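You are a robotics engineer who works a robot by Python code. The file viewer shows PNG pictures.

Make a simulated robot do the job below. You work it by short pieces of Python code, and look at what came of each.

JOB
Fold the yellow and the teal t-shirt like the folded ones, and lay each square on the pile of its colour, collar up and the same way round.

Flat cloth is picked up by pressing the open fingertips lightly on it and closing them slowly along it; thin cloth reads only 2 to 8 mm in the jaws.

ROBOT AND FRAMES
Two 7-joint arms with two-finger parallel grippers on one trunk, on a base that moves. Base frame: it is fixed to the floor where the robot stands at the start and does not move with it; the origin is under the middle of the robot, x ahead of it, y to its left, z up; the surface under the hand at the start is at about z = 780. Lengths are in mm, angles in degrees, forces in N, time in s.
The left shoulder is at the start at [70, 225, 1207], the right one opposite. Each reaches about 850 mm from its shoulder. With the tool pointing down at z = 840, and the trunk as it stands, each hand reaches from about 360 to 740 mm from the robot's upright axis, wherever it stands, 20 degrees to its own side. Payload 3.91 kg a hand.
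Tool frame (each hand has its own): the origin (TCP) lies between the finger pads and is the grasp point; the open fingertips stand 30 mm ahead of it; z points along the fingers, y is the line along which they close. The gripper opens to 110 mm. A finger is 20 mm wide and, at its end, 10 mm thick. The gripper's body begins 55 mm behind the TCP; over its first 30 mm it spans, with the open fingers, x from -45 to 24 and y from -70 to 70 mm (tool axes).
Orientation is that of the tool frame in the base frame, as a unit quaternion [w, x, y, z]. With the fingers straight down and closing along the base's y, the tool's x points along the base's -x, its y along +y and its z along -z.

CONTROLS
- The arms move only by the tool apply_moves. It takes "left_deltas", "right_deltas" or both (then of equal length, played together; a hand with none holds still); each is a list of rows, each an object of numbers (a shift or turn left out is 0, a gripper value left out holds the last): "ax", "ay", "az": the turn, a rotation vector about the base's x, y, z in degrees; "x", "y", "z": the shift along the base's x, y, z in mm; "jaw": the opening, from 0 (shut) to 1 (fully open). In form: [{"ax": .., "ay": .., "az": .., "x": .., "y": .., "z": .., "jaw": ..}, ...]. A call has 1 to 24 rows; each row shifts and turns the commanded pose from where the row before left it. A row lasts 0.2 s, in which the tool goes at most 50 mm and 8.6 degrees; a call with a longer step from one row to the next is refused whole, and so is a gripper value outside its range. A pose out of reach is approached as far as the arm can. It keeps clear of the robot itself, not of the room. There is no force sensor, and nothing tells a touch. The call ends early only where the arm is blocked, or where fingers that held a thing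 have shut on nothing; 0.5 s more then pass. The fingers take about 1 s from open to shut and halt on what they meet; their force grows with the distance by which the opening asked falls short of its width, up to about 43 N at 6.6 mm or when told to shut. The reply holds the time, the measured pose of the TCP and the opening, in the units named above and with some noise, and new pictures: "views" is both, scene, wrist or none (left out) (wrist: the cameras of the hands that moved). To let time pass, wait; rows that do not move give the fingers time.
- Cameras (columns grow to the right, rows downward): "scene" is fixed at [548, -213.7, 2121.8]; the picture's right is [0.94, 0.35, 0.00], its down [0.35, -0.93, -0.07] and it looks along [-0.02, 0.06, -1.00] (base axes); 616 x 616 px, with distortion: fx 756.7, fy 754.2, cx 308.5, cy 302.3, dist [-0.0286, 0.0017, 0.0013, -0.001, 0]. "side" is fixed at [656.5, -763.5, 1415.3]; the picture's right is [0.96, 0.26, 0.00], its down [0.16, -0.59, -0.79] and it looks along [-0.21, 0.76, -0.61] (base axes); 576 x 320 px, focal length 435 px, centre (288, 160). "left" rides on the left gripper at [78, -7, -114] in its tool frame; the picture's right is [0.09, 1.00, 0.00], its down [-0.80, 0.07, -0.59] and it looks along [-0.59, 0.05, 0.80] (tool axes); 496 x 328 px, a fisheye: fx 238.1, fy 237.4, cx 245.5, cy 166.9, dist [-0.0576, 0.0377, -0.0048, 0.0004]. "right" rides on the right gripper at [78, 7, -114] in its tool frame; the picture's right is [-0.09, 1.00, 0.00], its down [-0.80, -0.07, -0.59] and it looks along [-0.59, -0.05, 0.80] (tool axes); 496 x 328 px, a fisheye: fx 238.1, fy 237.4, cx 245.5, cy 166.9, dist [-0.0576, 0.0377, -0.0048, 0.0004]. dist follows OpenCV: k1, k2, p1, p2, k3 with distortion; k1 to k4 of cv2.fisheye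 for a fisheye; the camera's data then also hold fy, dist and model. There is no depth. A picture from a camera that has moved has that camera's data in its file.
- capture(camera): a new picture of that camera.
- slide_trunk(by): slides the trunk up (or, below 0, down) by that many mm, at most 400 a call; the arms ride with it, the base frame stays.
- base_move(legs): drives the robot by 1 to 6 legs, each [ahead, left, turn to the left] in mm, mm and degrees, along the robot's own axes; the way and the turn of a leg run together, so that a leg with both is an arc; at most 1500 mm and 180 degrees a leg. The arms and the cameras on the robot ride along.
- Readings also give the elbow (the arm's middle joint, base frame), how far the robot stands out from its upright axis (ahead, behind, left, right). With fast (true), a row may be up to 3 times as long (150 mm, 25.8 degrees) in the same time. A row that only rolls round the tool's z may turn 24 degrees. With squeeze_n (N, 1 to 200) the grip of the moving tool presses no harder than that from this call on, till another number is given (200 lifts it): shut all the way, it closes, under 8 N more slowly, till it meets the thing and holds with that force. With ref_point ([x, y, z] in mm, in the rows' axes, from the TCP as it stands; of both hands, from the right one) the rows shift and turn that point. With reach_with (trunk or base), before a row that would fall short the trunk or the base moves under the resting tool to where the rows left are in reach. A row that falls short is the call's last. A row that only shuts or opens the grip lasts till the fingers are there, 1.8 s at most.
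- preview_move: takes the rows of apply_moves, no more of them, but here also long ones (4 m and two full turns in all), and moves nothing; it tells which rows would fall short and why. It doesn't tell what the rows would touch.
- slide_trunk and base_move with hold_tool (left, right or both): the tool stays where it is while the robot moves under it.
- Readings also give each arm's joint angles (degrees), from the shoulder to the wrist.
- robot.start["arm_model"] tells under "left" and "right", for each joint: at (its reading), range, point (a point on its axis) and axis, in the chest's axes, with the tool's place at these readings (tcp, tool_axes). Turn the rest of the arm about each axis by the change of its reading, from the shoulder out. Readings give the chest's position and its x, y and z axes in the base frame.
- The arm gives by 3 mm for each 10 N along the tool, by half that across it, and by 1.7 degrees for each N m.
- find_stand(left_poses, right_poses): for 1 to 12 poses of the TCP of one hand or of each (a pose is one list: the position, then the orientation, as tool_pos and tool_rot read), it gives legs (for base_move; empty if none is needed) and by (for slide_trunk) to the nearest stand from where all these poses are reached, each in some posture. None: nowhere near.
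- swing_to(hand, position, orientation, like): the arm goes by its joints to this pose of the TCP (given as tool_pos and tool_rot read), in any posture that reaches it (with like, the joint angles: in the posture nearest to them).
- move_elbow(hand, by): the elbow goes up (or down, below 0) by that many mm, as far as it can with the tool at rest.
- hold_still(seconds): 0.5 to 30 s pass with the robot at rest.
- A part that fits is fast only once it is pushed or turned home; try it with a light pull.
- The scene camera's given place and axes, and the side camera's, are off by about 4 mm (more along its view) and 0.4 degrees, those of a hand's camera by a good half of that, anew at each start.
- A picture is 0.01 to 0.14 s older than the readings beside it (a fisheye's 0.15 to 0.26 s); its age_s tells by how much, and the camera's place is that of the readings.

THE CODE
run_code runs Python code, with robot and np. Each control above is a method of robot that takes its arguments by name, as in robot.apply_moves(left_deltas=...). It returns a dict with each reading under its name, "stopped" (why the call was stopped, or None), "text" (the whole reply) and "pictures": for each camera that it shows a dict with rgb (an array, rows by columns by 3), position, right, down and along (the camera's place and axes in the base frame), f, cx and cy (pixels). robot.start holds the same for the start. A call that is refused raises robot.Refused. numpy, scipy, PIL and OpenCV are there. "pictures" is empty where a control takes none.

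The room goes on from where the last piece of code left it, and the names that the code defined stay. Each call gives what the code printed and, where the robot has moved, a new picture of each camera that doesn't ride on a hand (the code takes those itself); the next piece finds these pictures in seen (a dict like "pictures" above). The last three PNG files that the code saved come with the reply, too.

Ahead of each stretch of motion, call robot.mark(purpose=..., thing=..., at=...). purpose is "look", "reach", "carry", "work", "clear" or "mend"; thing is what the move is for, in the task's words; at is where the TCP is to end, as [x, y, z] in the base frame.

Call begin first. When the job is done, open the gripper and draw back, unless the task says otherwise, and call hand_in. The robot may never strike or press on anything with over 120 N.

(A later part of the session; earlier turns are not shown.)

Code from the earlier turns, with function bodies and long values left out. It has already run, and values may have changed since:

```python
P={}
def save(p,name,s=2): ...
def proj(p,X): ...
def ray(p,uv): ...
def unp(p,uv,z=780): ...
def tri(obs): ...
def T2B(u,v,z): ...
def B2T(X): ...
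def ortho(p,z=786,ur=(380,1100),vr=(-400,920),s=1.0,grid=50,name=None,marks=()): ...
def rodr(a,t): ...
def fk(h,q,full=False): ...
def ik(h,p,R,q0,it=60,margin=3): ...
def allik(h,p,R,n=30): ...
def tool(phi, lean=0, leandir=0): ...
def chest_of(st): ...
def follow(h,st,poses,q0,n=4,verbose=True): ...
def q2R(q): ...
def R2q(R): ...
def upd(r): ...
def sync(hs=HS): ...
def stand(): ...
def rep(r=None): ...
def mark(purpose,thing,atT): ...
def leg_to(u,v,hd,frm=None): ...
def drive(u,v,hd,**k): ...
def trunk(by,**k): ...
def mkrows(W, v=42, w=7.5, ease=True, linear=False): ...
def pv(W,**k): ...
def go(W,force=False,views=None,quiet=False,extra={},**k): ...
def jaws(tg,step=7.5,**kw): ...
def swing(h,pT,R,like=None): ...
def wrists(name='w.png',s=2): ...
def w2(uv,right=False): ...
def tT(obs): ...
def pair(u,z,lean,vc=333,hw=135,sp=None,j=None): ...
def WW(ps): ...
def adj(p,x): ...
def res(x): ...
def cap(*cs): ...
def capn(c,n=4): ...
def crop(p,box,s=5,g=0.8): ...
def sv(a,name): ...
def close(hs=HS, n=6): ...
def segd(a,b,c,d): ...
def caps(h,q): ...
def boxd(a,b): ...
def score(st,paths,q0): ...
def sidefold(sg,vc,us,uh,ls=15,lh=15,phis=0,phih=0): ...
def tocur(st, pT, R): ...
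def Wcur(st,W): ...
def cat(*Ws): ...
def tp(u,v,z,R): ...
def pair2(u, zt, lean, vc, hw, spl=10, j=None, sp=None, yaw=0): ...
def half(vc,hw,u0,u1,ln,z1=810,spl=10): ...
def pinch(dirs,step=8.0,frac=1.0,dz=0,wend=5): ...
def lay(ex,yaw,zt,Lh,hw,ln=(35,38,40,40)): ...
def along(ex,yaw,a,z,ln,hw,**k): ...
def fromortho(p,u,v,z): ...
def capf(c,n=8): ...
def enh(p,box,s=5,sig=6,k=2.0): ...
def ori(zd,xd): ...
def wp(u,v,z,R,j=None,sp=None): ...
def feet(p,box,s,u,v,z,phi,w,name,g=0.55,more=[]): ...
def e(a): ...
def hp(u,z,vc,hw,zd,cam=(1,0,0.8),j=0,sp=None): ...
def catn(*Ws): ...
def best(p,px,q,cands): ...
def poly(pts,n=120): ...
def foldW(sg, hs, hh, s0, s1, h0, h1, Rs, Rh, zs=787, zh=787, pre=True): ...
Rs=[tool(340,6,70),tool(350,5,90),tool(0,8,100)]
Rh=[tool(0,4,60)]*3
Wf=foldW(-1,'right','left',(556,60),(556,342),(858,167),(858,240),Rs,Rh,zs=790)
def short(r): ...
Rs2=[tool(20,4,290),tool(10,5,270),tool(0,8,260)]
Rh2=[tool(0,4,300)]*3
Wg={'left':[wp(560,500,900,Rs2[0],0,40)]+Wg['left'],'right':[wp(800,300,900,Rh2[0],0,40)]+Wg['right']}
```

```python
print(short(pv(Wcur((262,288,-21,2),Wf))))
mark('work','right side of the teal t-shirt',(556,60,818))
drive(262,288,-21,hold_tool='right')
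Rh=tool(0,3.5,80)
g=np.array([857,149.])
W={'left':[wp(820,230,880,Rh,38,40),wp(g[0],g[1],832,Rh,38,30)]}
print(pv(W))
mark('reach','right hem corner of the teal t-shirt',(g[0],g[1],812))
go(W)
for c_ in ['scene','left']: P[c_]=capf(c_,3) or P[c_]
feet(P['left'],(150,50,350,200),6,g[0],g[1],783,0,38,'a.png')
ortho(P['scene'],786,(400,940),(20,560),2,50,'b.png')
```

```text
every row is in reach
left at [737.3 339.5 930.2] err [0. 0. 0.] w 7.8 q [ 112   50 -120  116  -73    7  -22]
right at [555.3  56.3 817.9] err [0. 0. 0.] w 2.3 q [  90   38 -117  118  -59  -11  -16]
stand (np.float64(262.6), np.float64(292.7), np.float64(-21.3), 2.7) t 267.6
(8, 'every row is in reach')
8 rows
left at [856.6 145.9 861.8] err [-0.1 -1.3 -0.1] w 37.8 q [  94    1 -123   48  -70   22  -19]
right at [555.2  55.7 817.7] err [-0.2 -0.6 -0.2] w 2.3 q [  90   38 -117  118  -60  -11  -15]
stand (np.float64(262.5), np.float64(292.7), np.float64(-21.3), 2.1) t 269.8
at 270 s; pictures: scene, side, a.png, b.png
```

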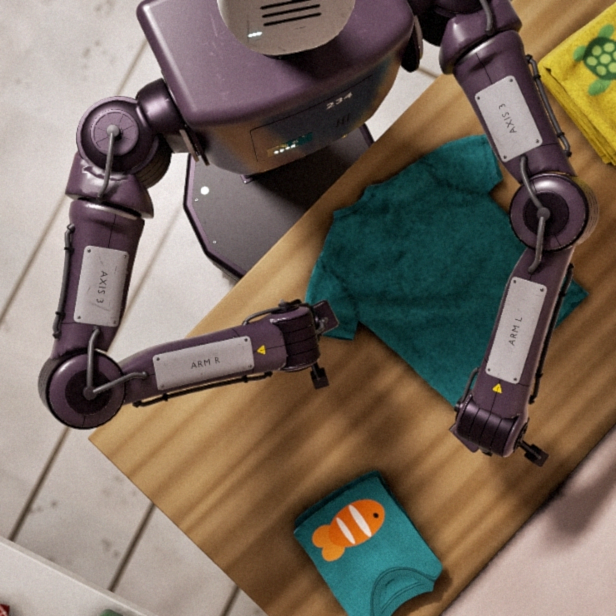

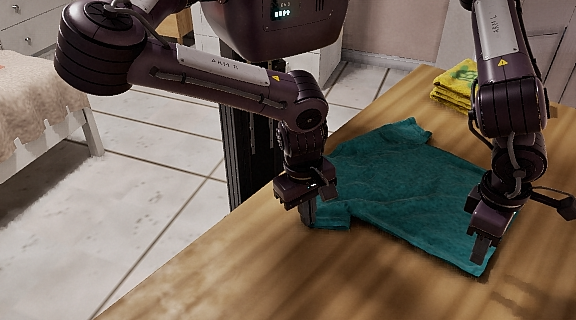

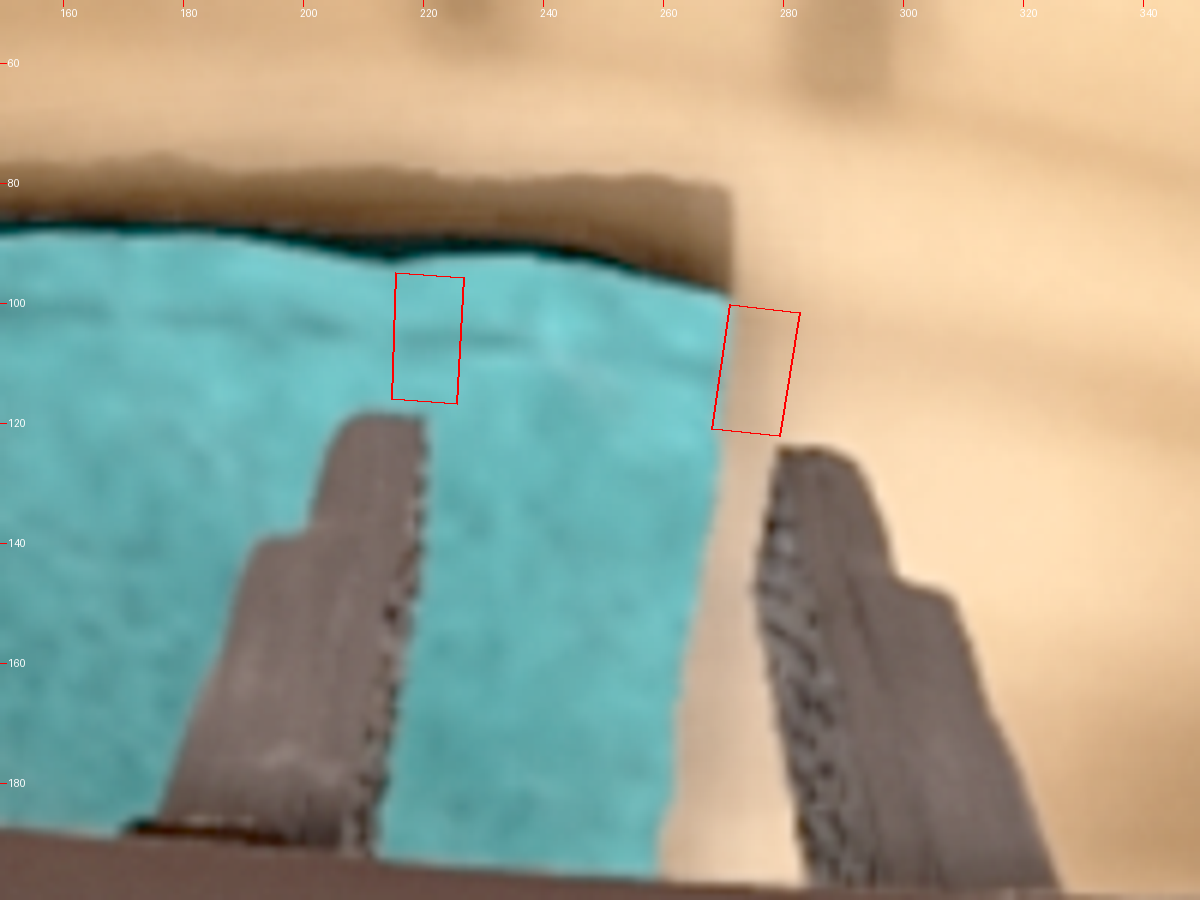

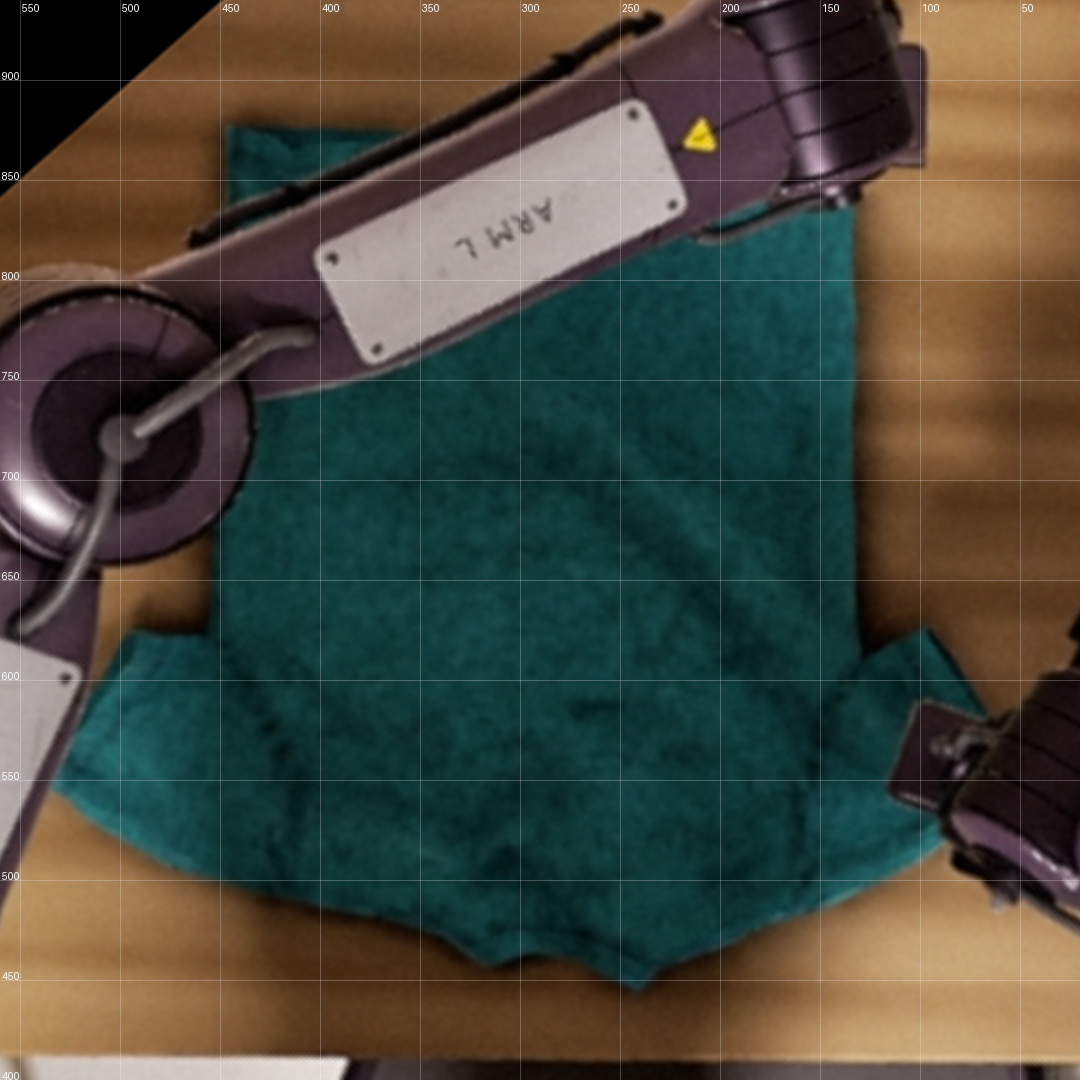

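```python
P['scene']=capf('scene',6) or P['scene']
ortho(P['scene'],806,(750,1050),(-290,10),3.6,25,'a.png')
PS_pile=P['scene']
```

```text
at 270 s; pictures: a.png
```

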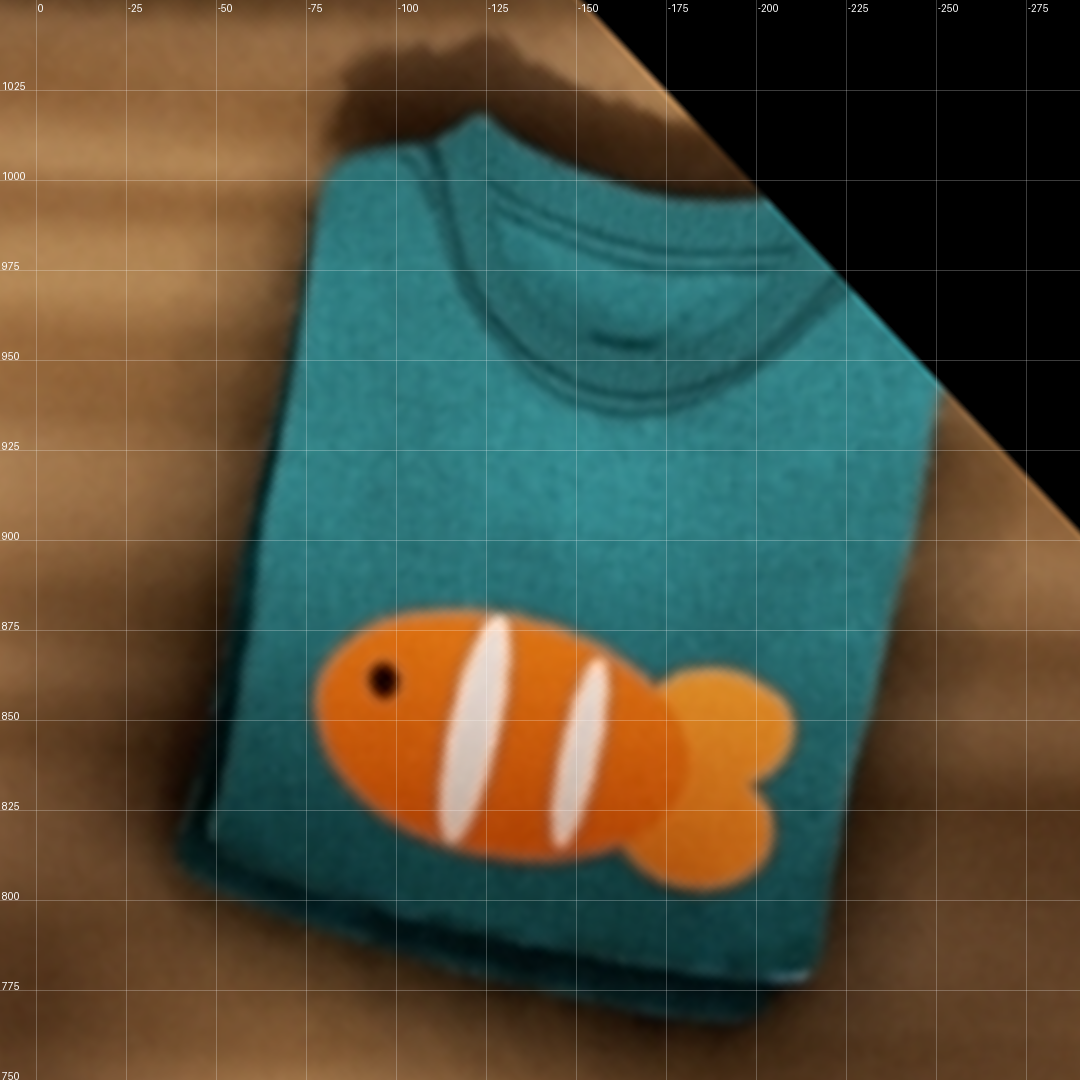

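```python
g=np.array([856,143.5]); Rh=tool(0,3.5,85)
W={'left':[wp(g[0],g[1],800,Rh,38,20),wp(g[0],g[1],779.8,Rh,38,10)]}
go(W)
pinch({'left':(0,1)})
P['left']=capf('left',3) or P['left']
sv(crop(P['left'],(130,60,370,200),4,0.6),'a.png')
```

```text
5 rows
left at [856.9 139.9 811.8] err [ 1.1 -1.8  2.1] w 37.8 q [  87   -4 -126   38  -66   23  -21]
right at [554.8  55.5 817.8] err [-0.5 -0.9 -0.1] w 2.3 q [  90   38 -117  118  -60  -11  -15]
stand (np.float64(262.6), np.float64(292.7), np.float64(-21.3), 2.2) t 271.2
left at [856.6 155.3 812. ] err [ 0.7 -2.9  2.3] w 3.1 q [  88    0 -124   44  -66   20  -20]
right at [554.8  55.2 817.6] err [-0.5 -1.1 -0.3] w 2.3 q [  90   38 -117  118  -60  -11  -16]
stand (np.float64(262.5), np.float64(292.7), np.float64(-21.3), 2.2) t 272.7
at 273 s; pictures: scene, side, a.png
```

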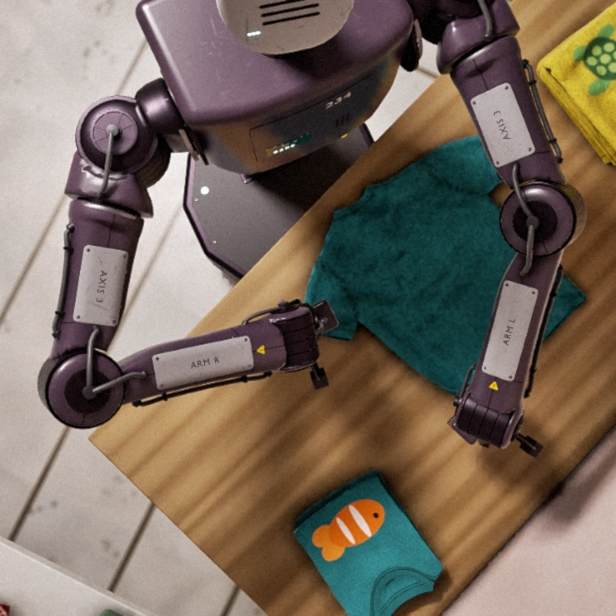

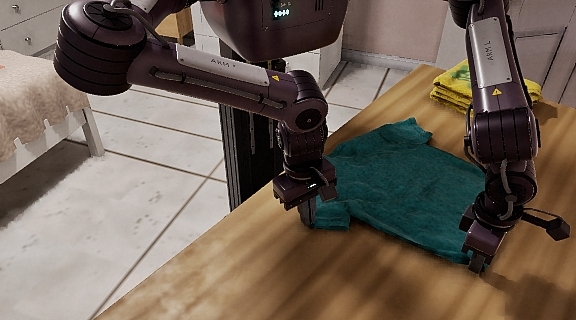

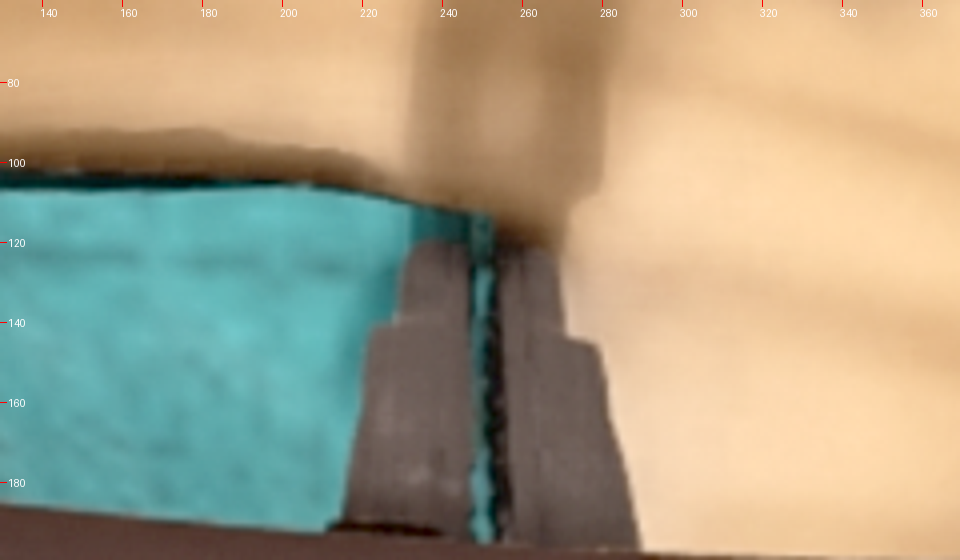

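```python
Rs=[tool(340,6,70),tool(0,5,90),tool(20,6,110)]; Rhs=[Rh,tool(0,2,85),tool(0,1,85)]
Wf=foldW(-1,'right','left',(556,60),(556,341),(857,158),(857,246),Rs,Rhs,zs=792,zh=789,pre=False)
W1={h:Wf[h][:-1] for h in Wf}; W2={h:Wf[h][-1:] for h in Wf}
print(pv(Wf))
mark('work','right side of the teal t-shirt',(556,341,822))
go(W1)
for c_ in ['scene','side','left','right']: P[c_]=capf(c_,3) or P[c_]
ortho(P['scene'],790,(400,940),(20,560),2,50,'a.png')
sv(crop(P['side'],(290,90,576,320),4,0.55),'b.png')
wrists()
```

```text
(15, 'every row is in reach')
13 rows
left at [857.2 241.4 834.9] err [ 0.2  0.2 -0.2] w 3.1 q [  94   21 -120   69  -65   12  -19]
right at [557.1 324.9 873.9] err [ 0.4 -0.   0.2] w 2.3 q [  97  -13 -108  102  -64    4  -11]
stand (np.float64(262.6), np.float64(292.7), np.float64(-21.3), 1.5) t 276.3
at 276 s; pictures: scene, side, a.png, b.png, w.png
```

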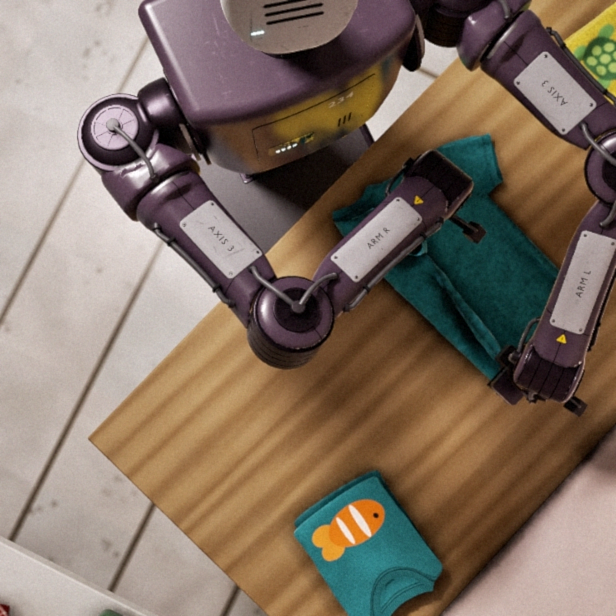

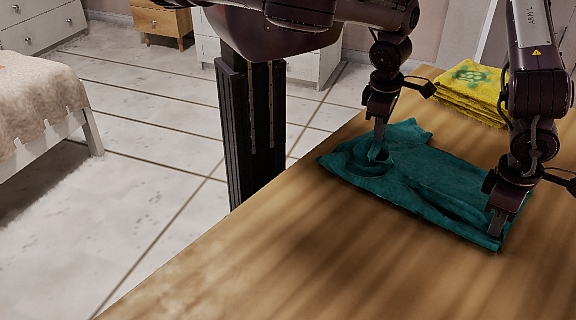

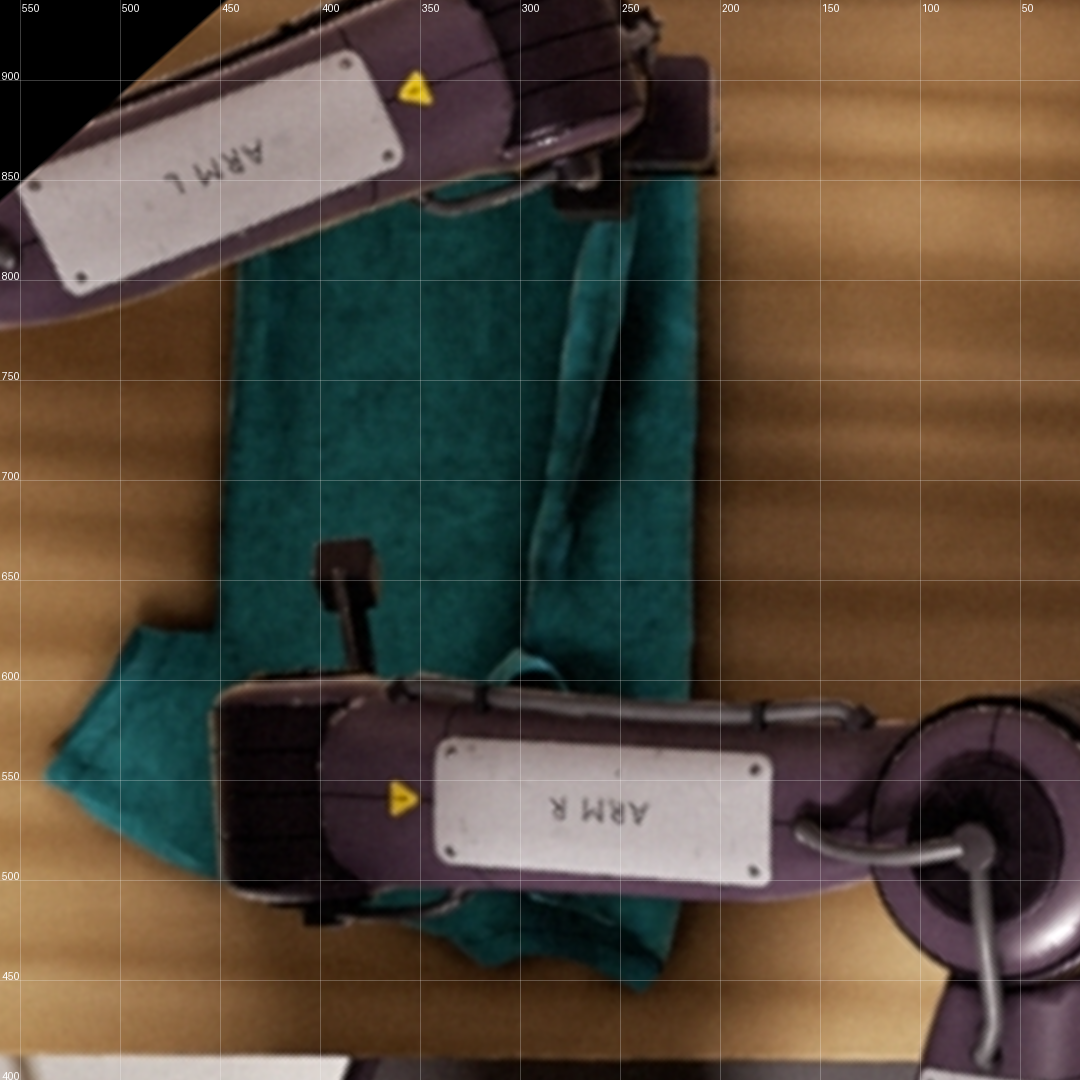

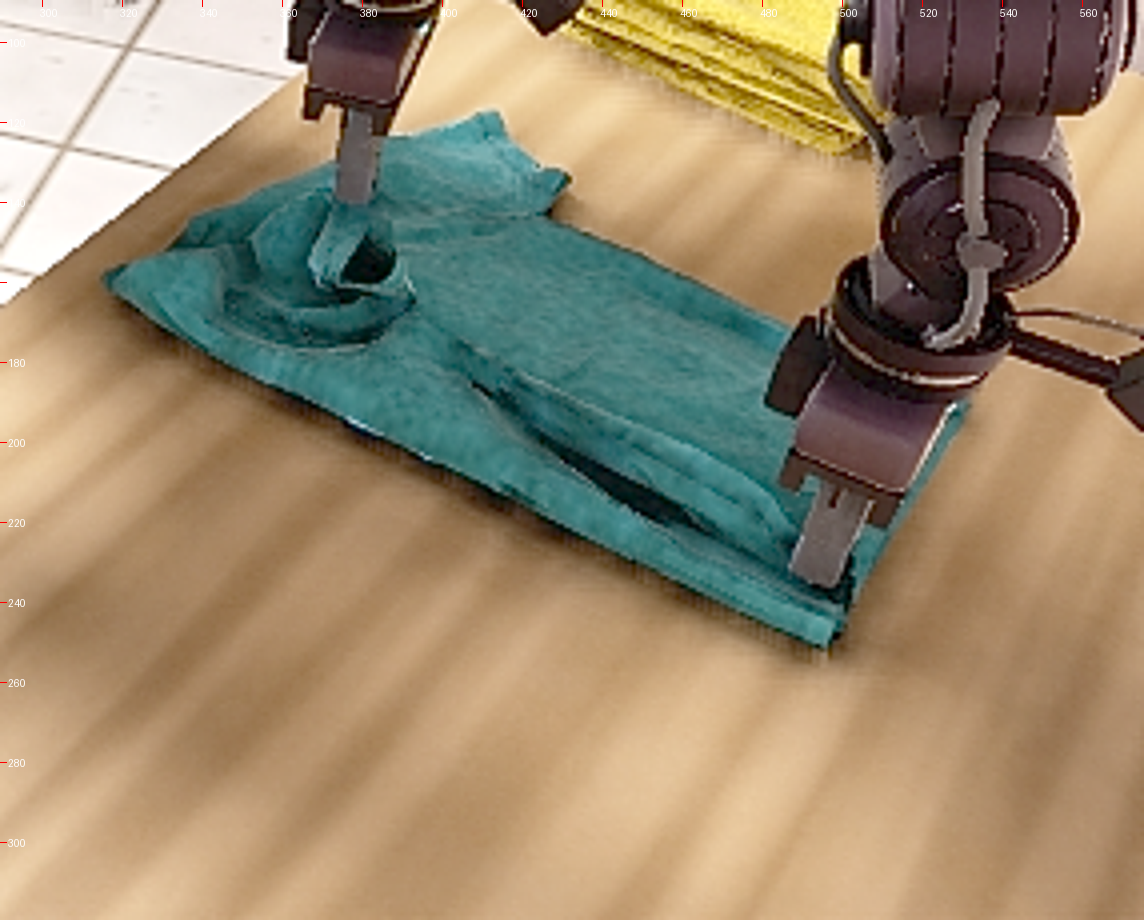

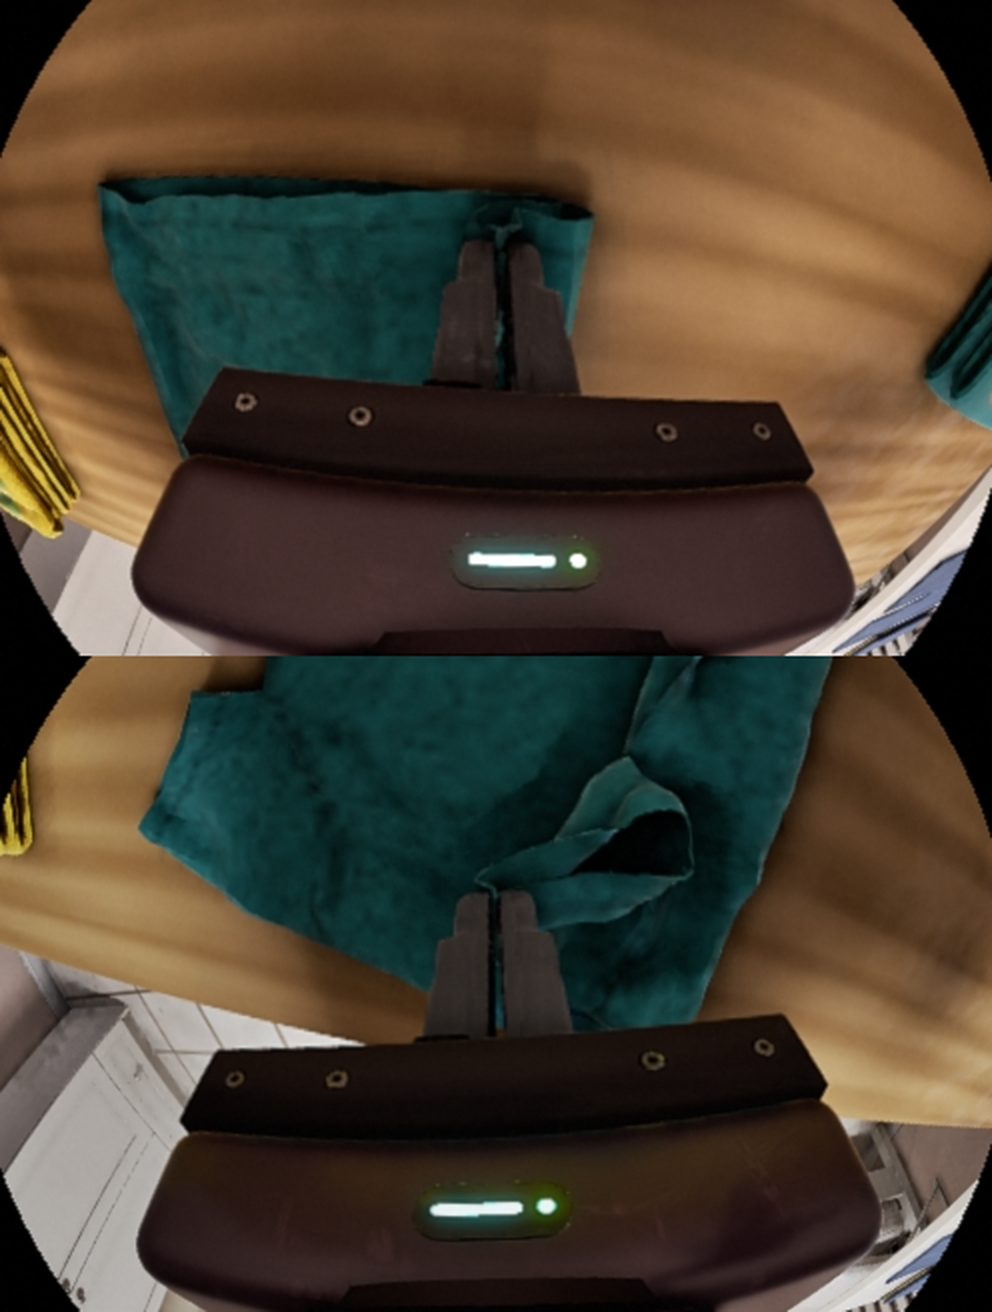

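```python
def pp(s,h,ph,sp=30,lh=2):
    return {'right':[wp(s[0],s[1],s[2],tool(ph,5,90),0,sp)],'left':[wp(h[0],h[1],h[2],tool(0,lh,85),0,sp)]}
Wb=catn(pp((556,275,895),(857,225,818),10),pp((556,195,915),(857,198,824),0),pp((556,125,885),(857,175,814),350),pp((556,100,850),(857,166,804),345))
print(pv(Wb))
mark('mend','right side of the teal t-shirt',(556,100,880))
go(Wb)
for c_ in ['scene','side']: P[c_]=capf(c_,3) or P[c_]
ortho(P['scene'],786,(400,940),(20,560),2,50,'a.png')
sv(crop(P['side'],(290,90,576,320),4,0.55),'b.png')
```

```text
(11, 'every row is in reach')
11 rows
left at [857.1 164.6 834.4] err [ 0.2 -0.3  0.4] w 3.1 q [  91    6 -120   52  -67   18  -19]
right at [556.3  97.5 880.4] err [0.3 0.1 0.5] w 2.3 q [  98   31 -112  122  -66   -2   -7]
stand (np.float64(262.5), np.float64(292.7), np.float64(-21.3), 2.6) t 279.6
at 280 s; pictures: scene, side, a.png, b.png
```

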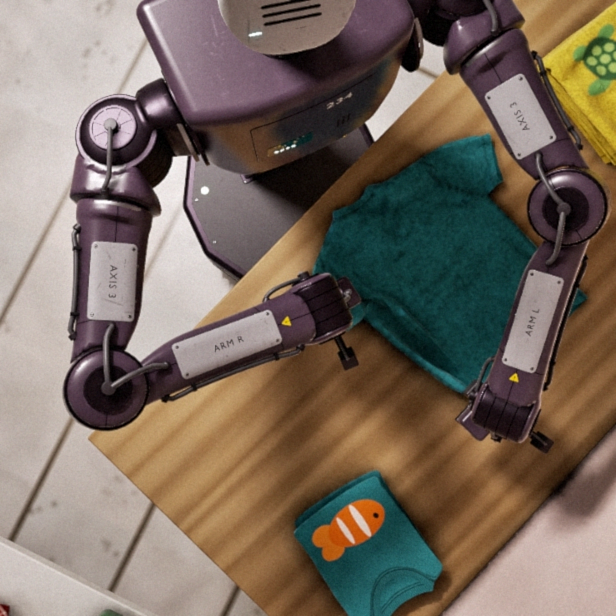

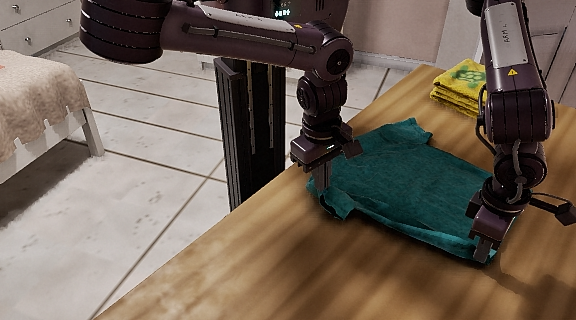

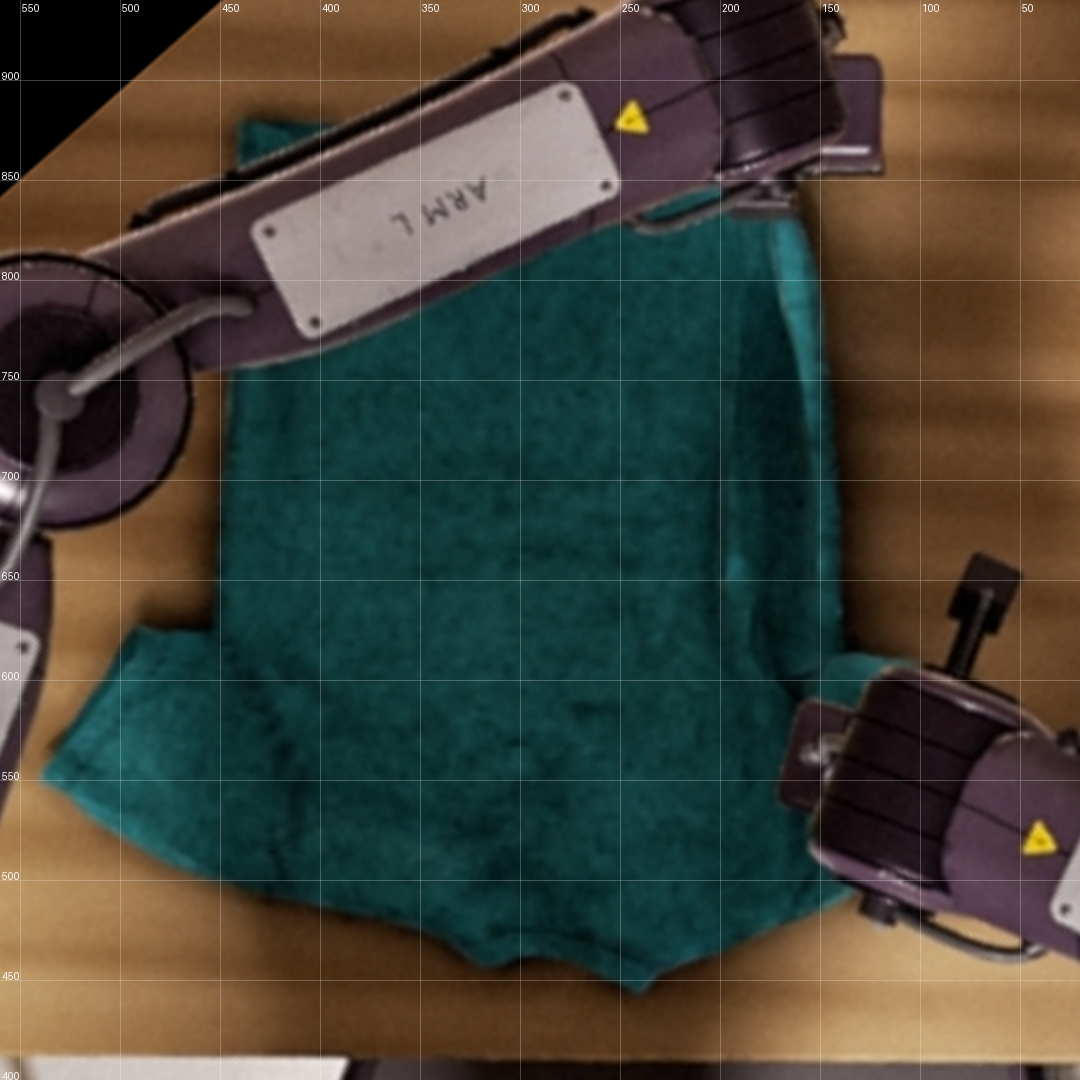

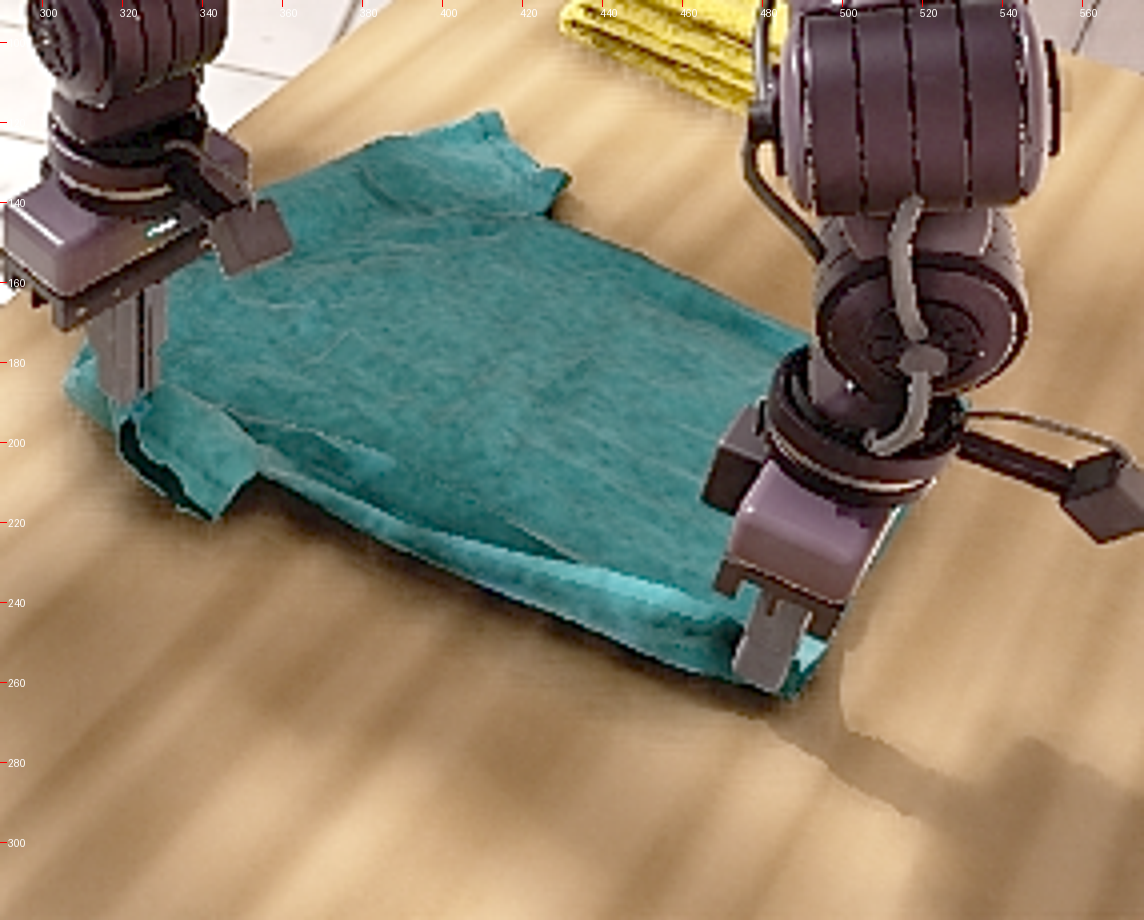

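```python
Wb=catn(pp((556,150,868),(857,182,808),352,24),pp((556,208,868),(857,202,807),0,24),pp((556,262,848),(857,220,801),10,24),pp((556,300,826),(857,231,795),16,20))
print(pv(Wb))
mark('work','right side of the teal t-shirt',(556,335,822))
go(Wb)
for c_ in ['scene','side','left','right']: P[c_]=capf(c_,3) or P[c_]
ortho(P['scene'],788,(400,940),(20,560),2,50,'a.png')
sv(crop(P['side'],(290,90,576,320),4,0.55),'b.png')
wrists()
```

```text
(11, 'every row is in reach')
11 rows
left at [857.2 229.6 825.6] err [ 0.3 -0.4  0.6] w 3.1 q [  92   18 -121   66  -64   13  -19]
right at [556.1 297.6 856.4] err [0.1 0.2 0.5] w 2.3 q [  94   -9 -110  104  -65   -2  -15]
stand (np.float64(262.6), np.float64(292.7), np.float64(-21.3), 3.8) t 283.0
at 283 s; pictures: scene, side, a.png, b.png, w.png
```

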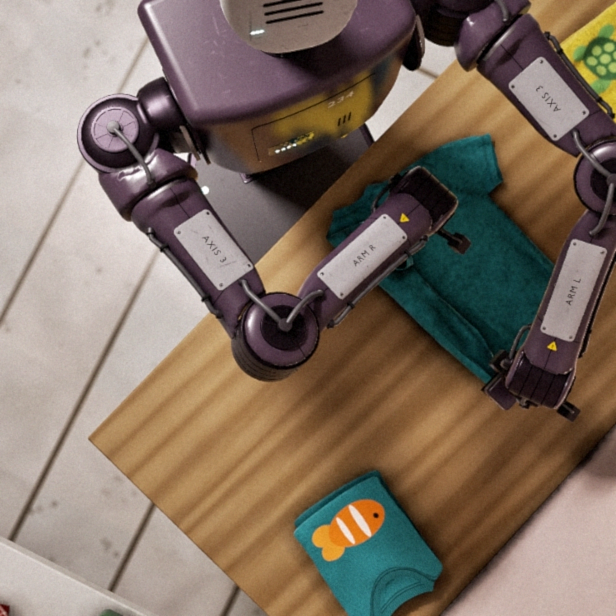

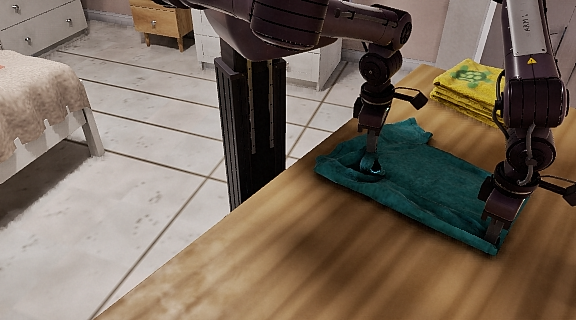

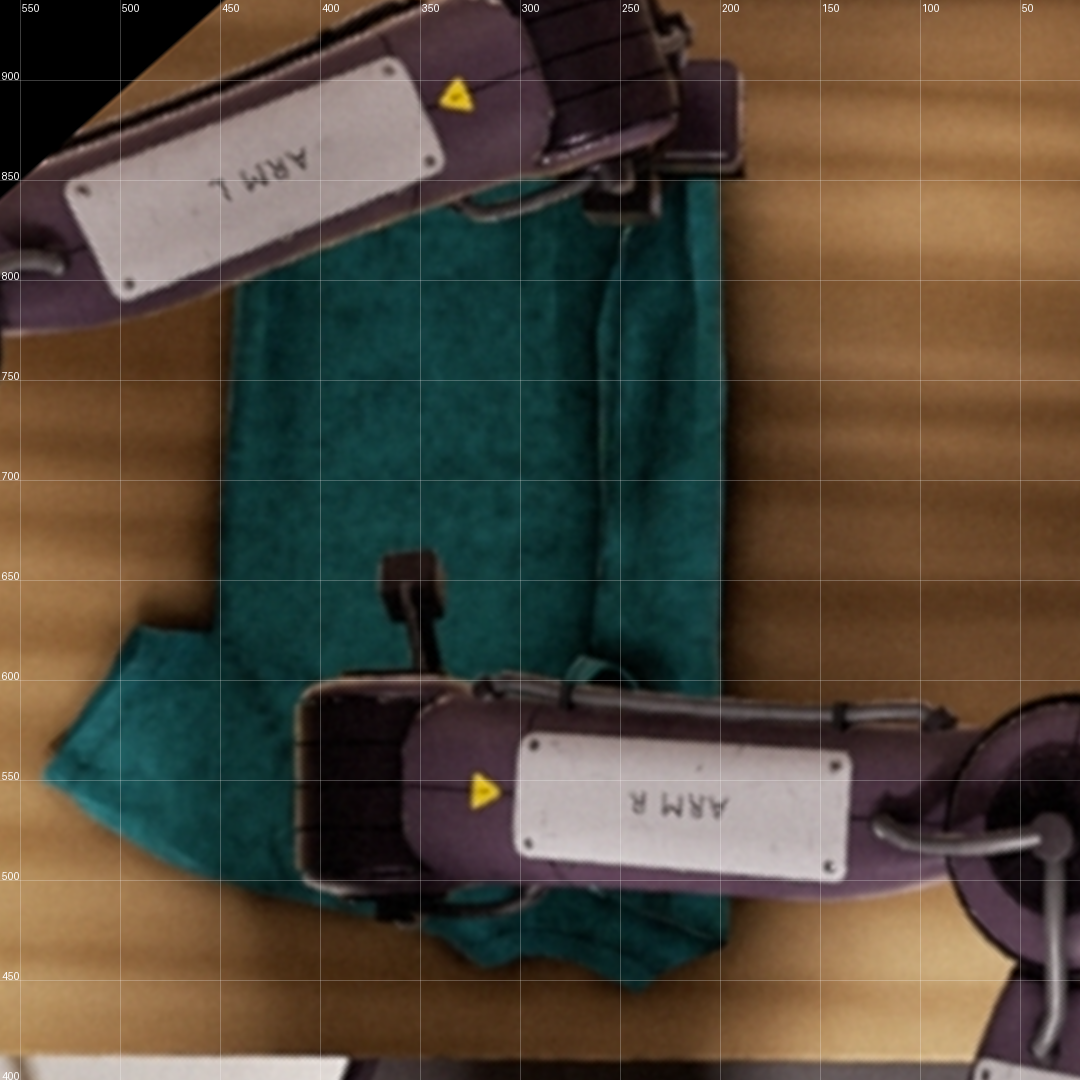

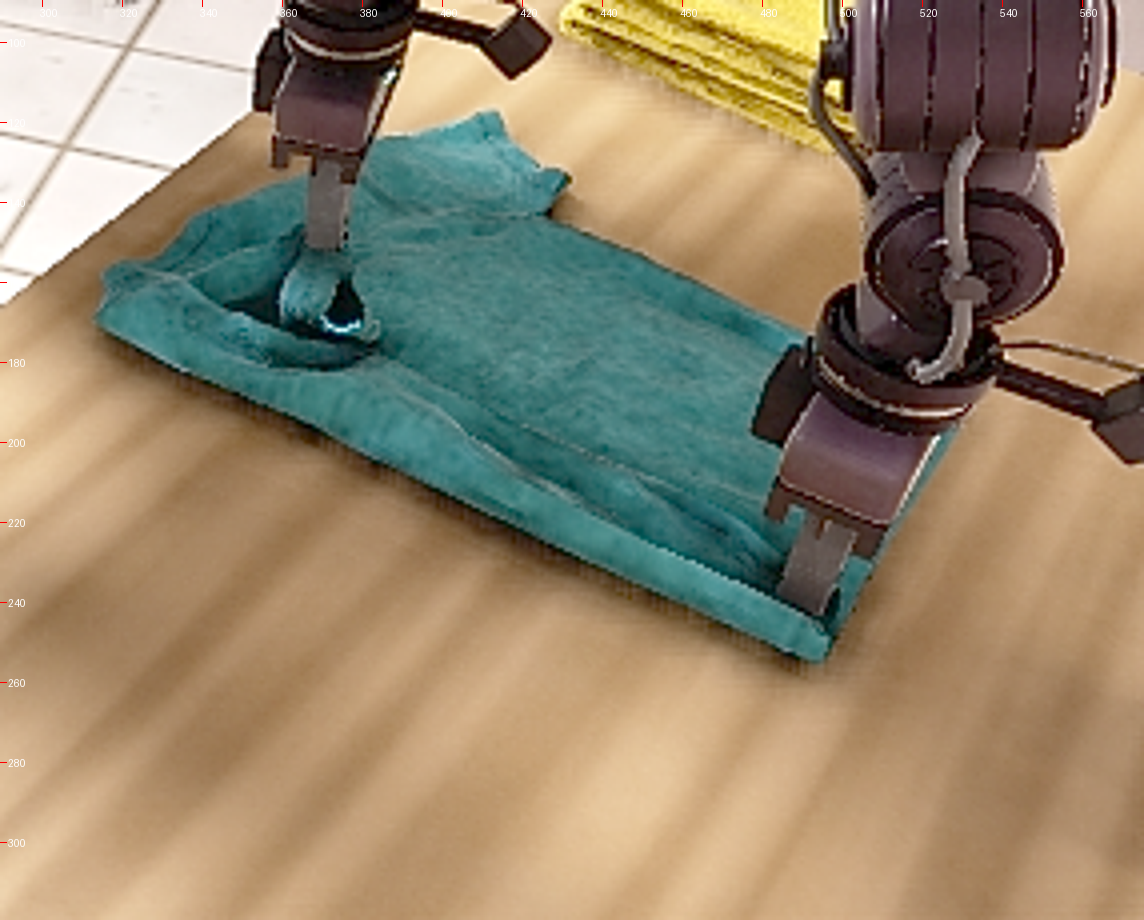

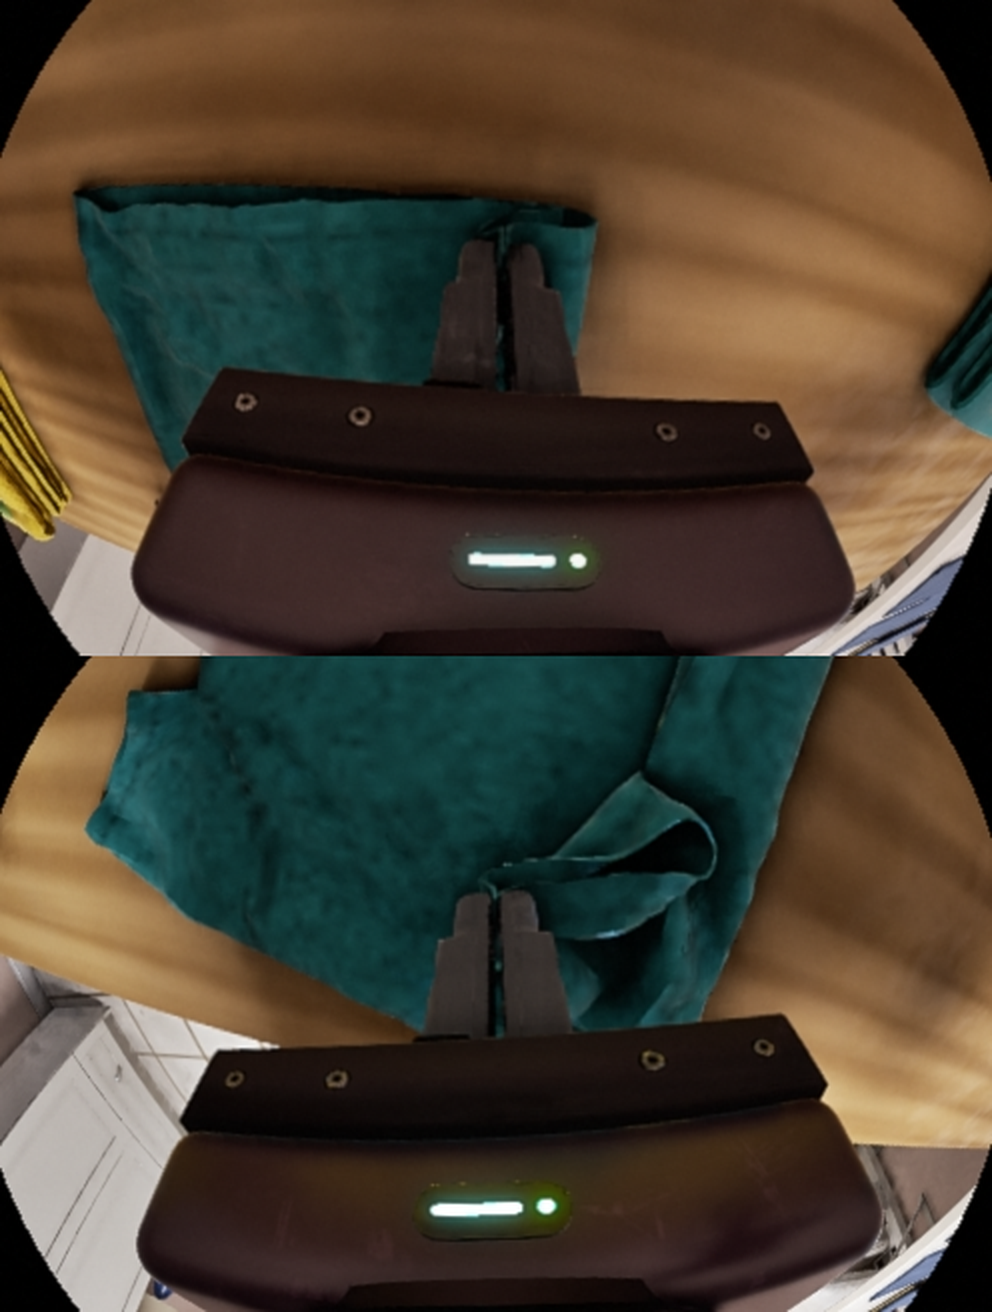

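```python
Wb=catn(pp((556,322,805),(857,233,792),20,16),pp((554,336,791),(857,235,789),24,12))
go(Wb)
for c_ in ['scene','side','left','right']: P[c_]=capf(c_,3) or P[c_]
ortho(P['scene'],788,(400,940),(20,560),2,50,'a.png')
sv(crop(P['side'],(300,110,450,220),7,0.55),'b.png')
sv(crop(P['right'],(150,0,450,190),4,0.55),'c.png')
```

```text
5 rows
left at [857.1 233.  819.4] err [ 0.1 -1.   0.4] w 3.1 q [  92   19 -121   66  -64   13  -19]
right at [553.9 332.7 820.7] err [-0.1 -0.7 -0.2] w 2.3 q [  89  -16 -113   97  -62   -3  -24]
stand (np.float64(262.5), np.float64(292.7), np.float64(-21.3), 1.8) t 284.5
at 285 s; pictures: scene, side, a.png, b.png, c.png
```

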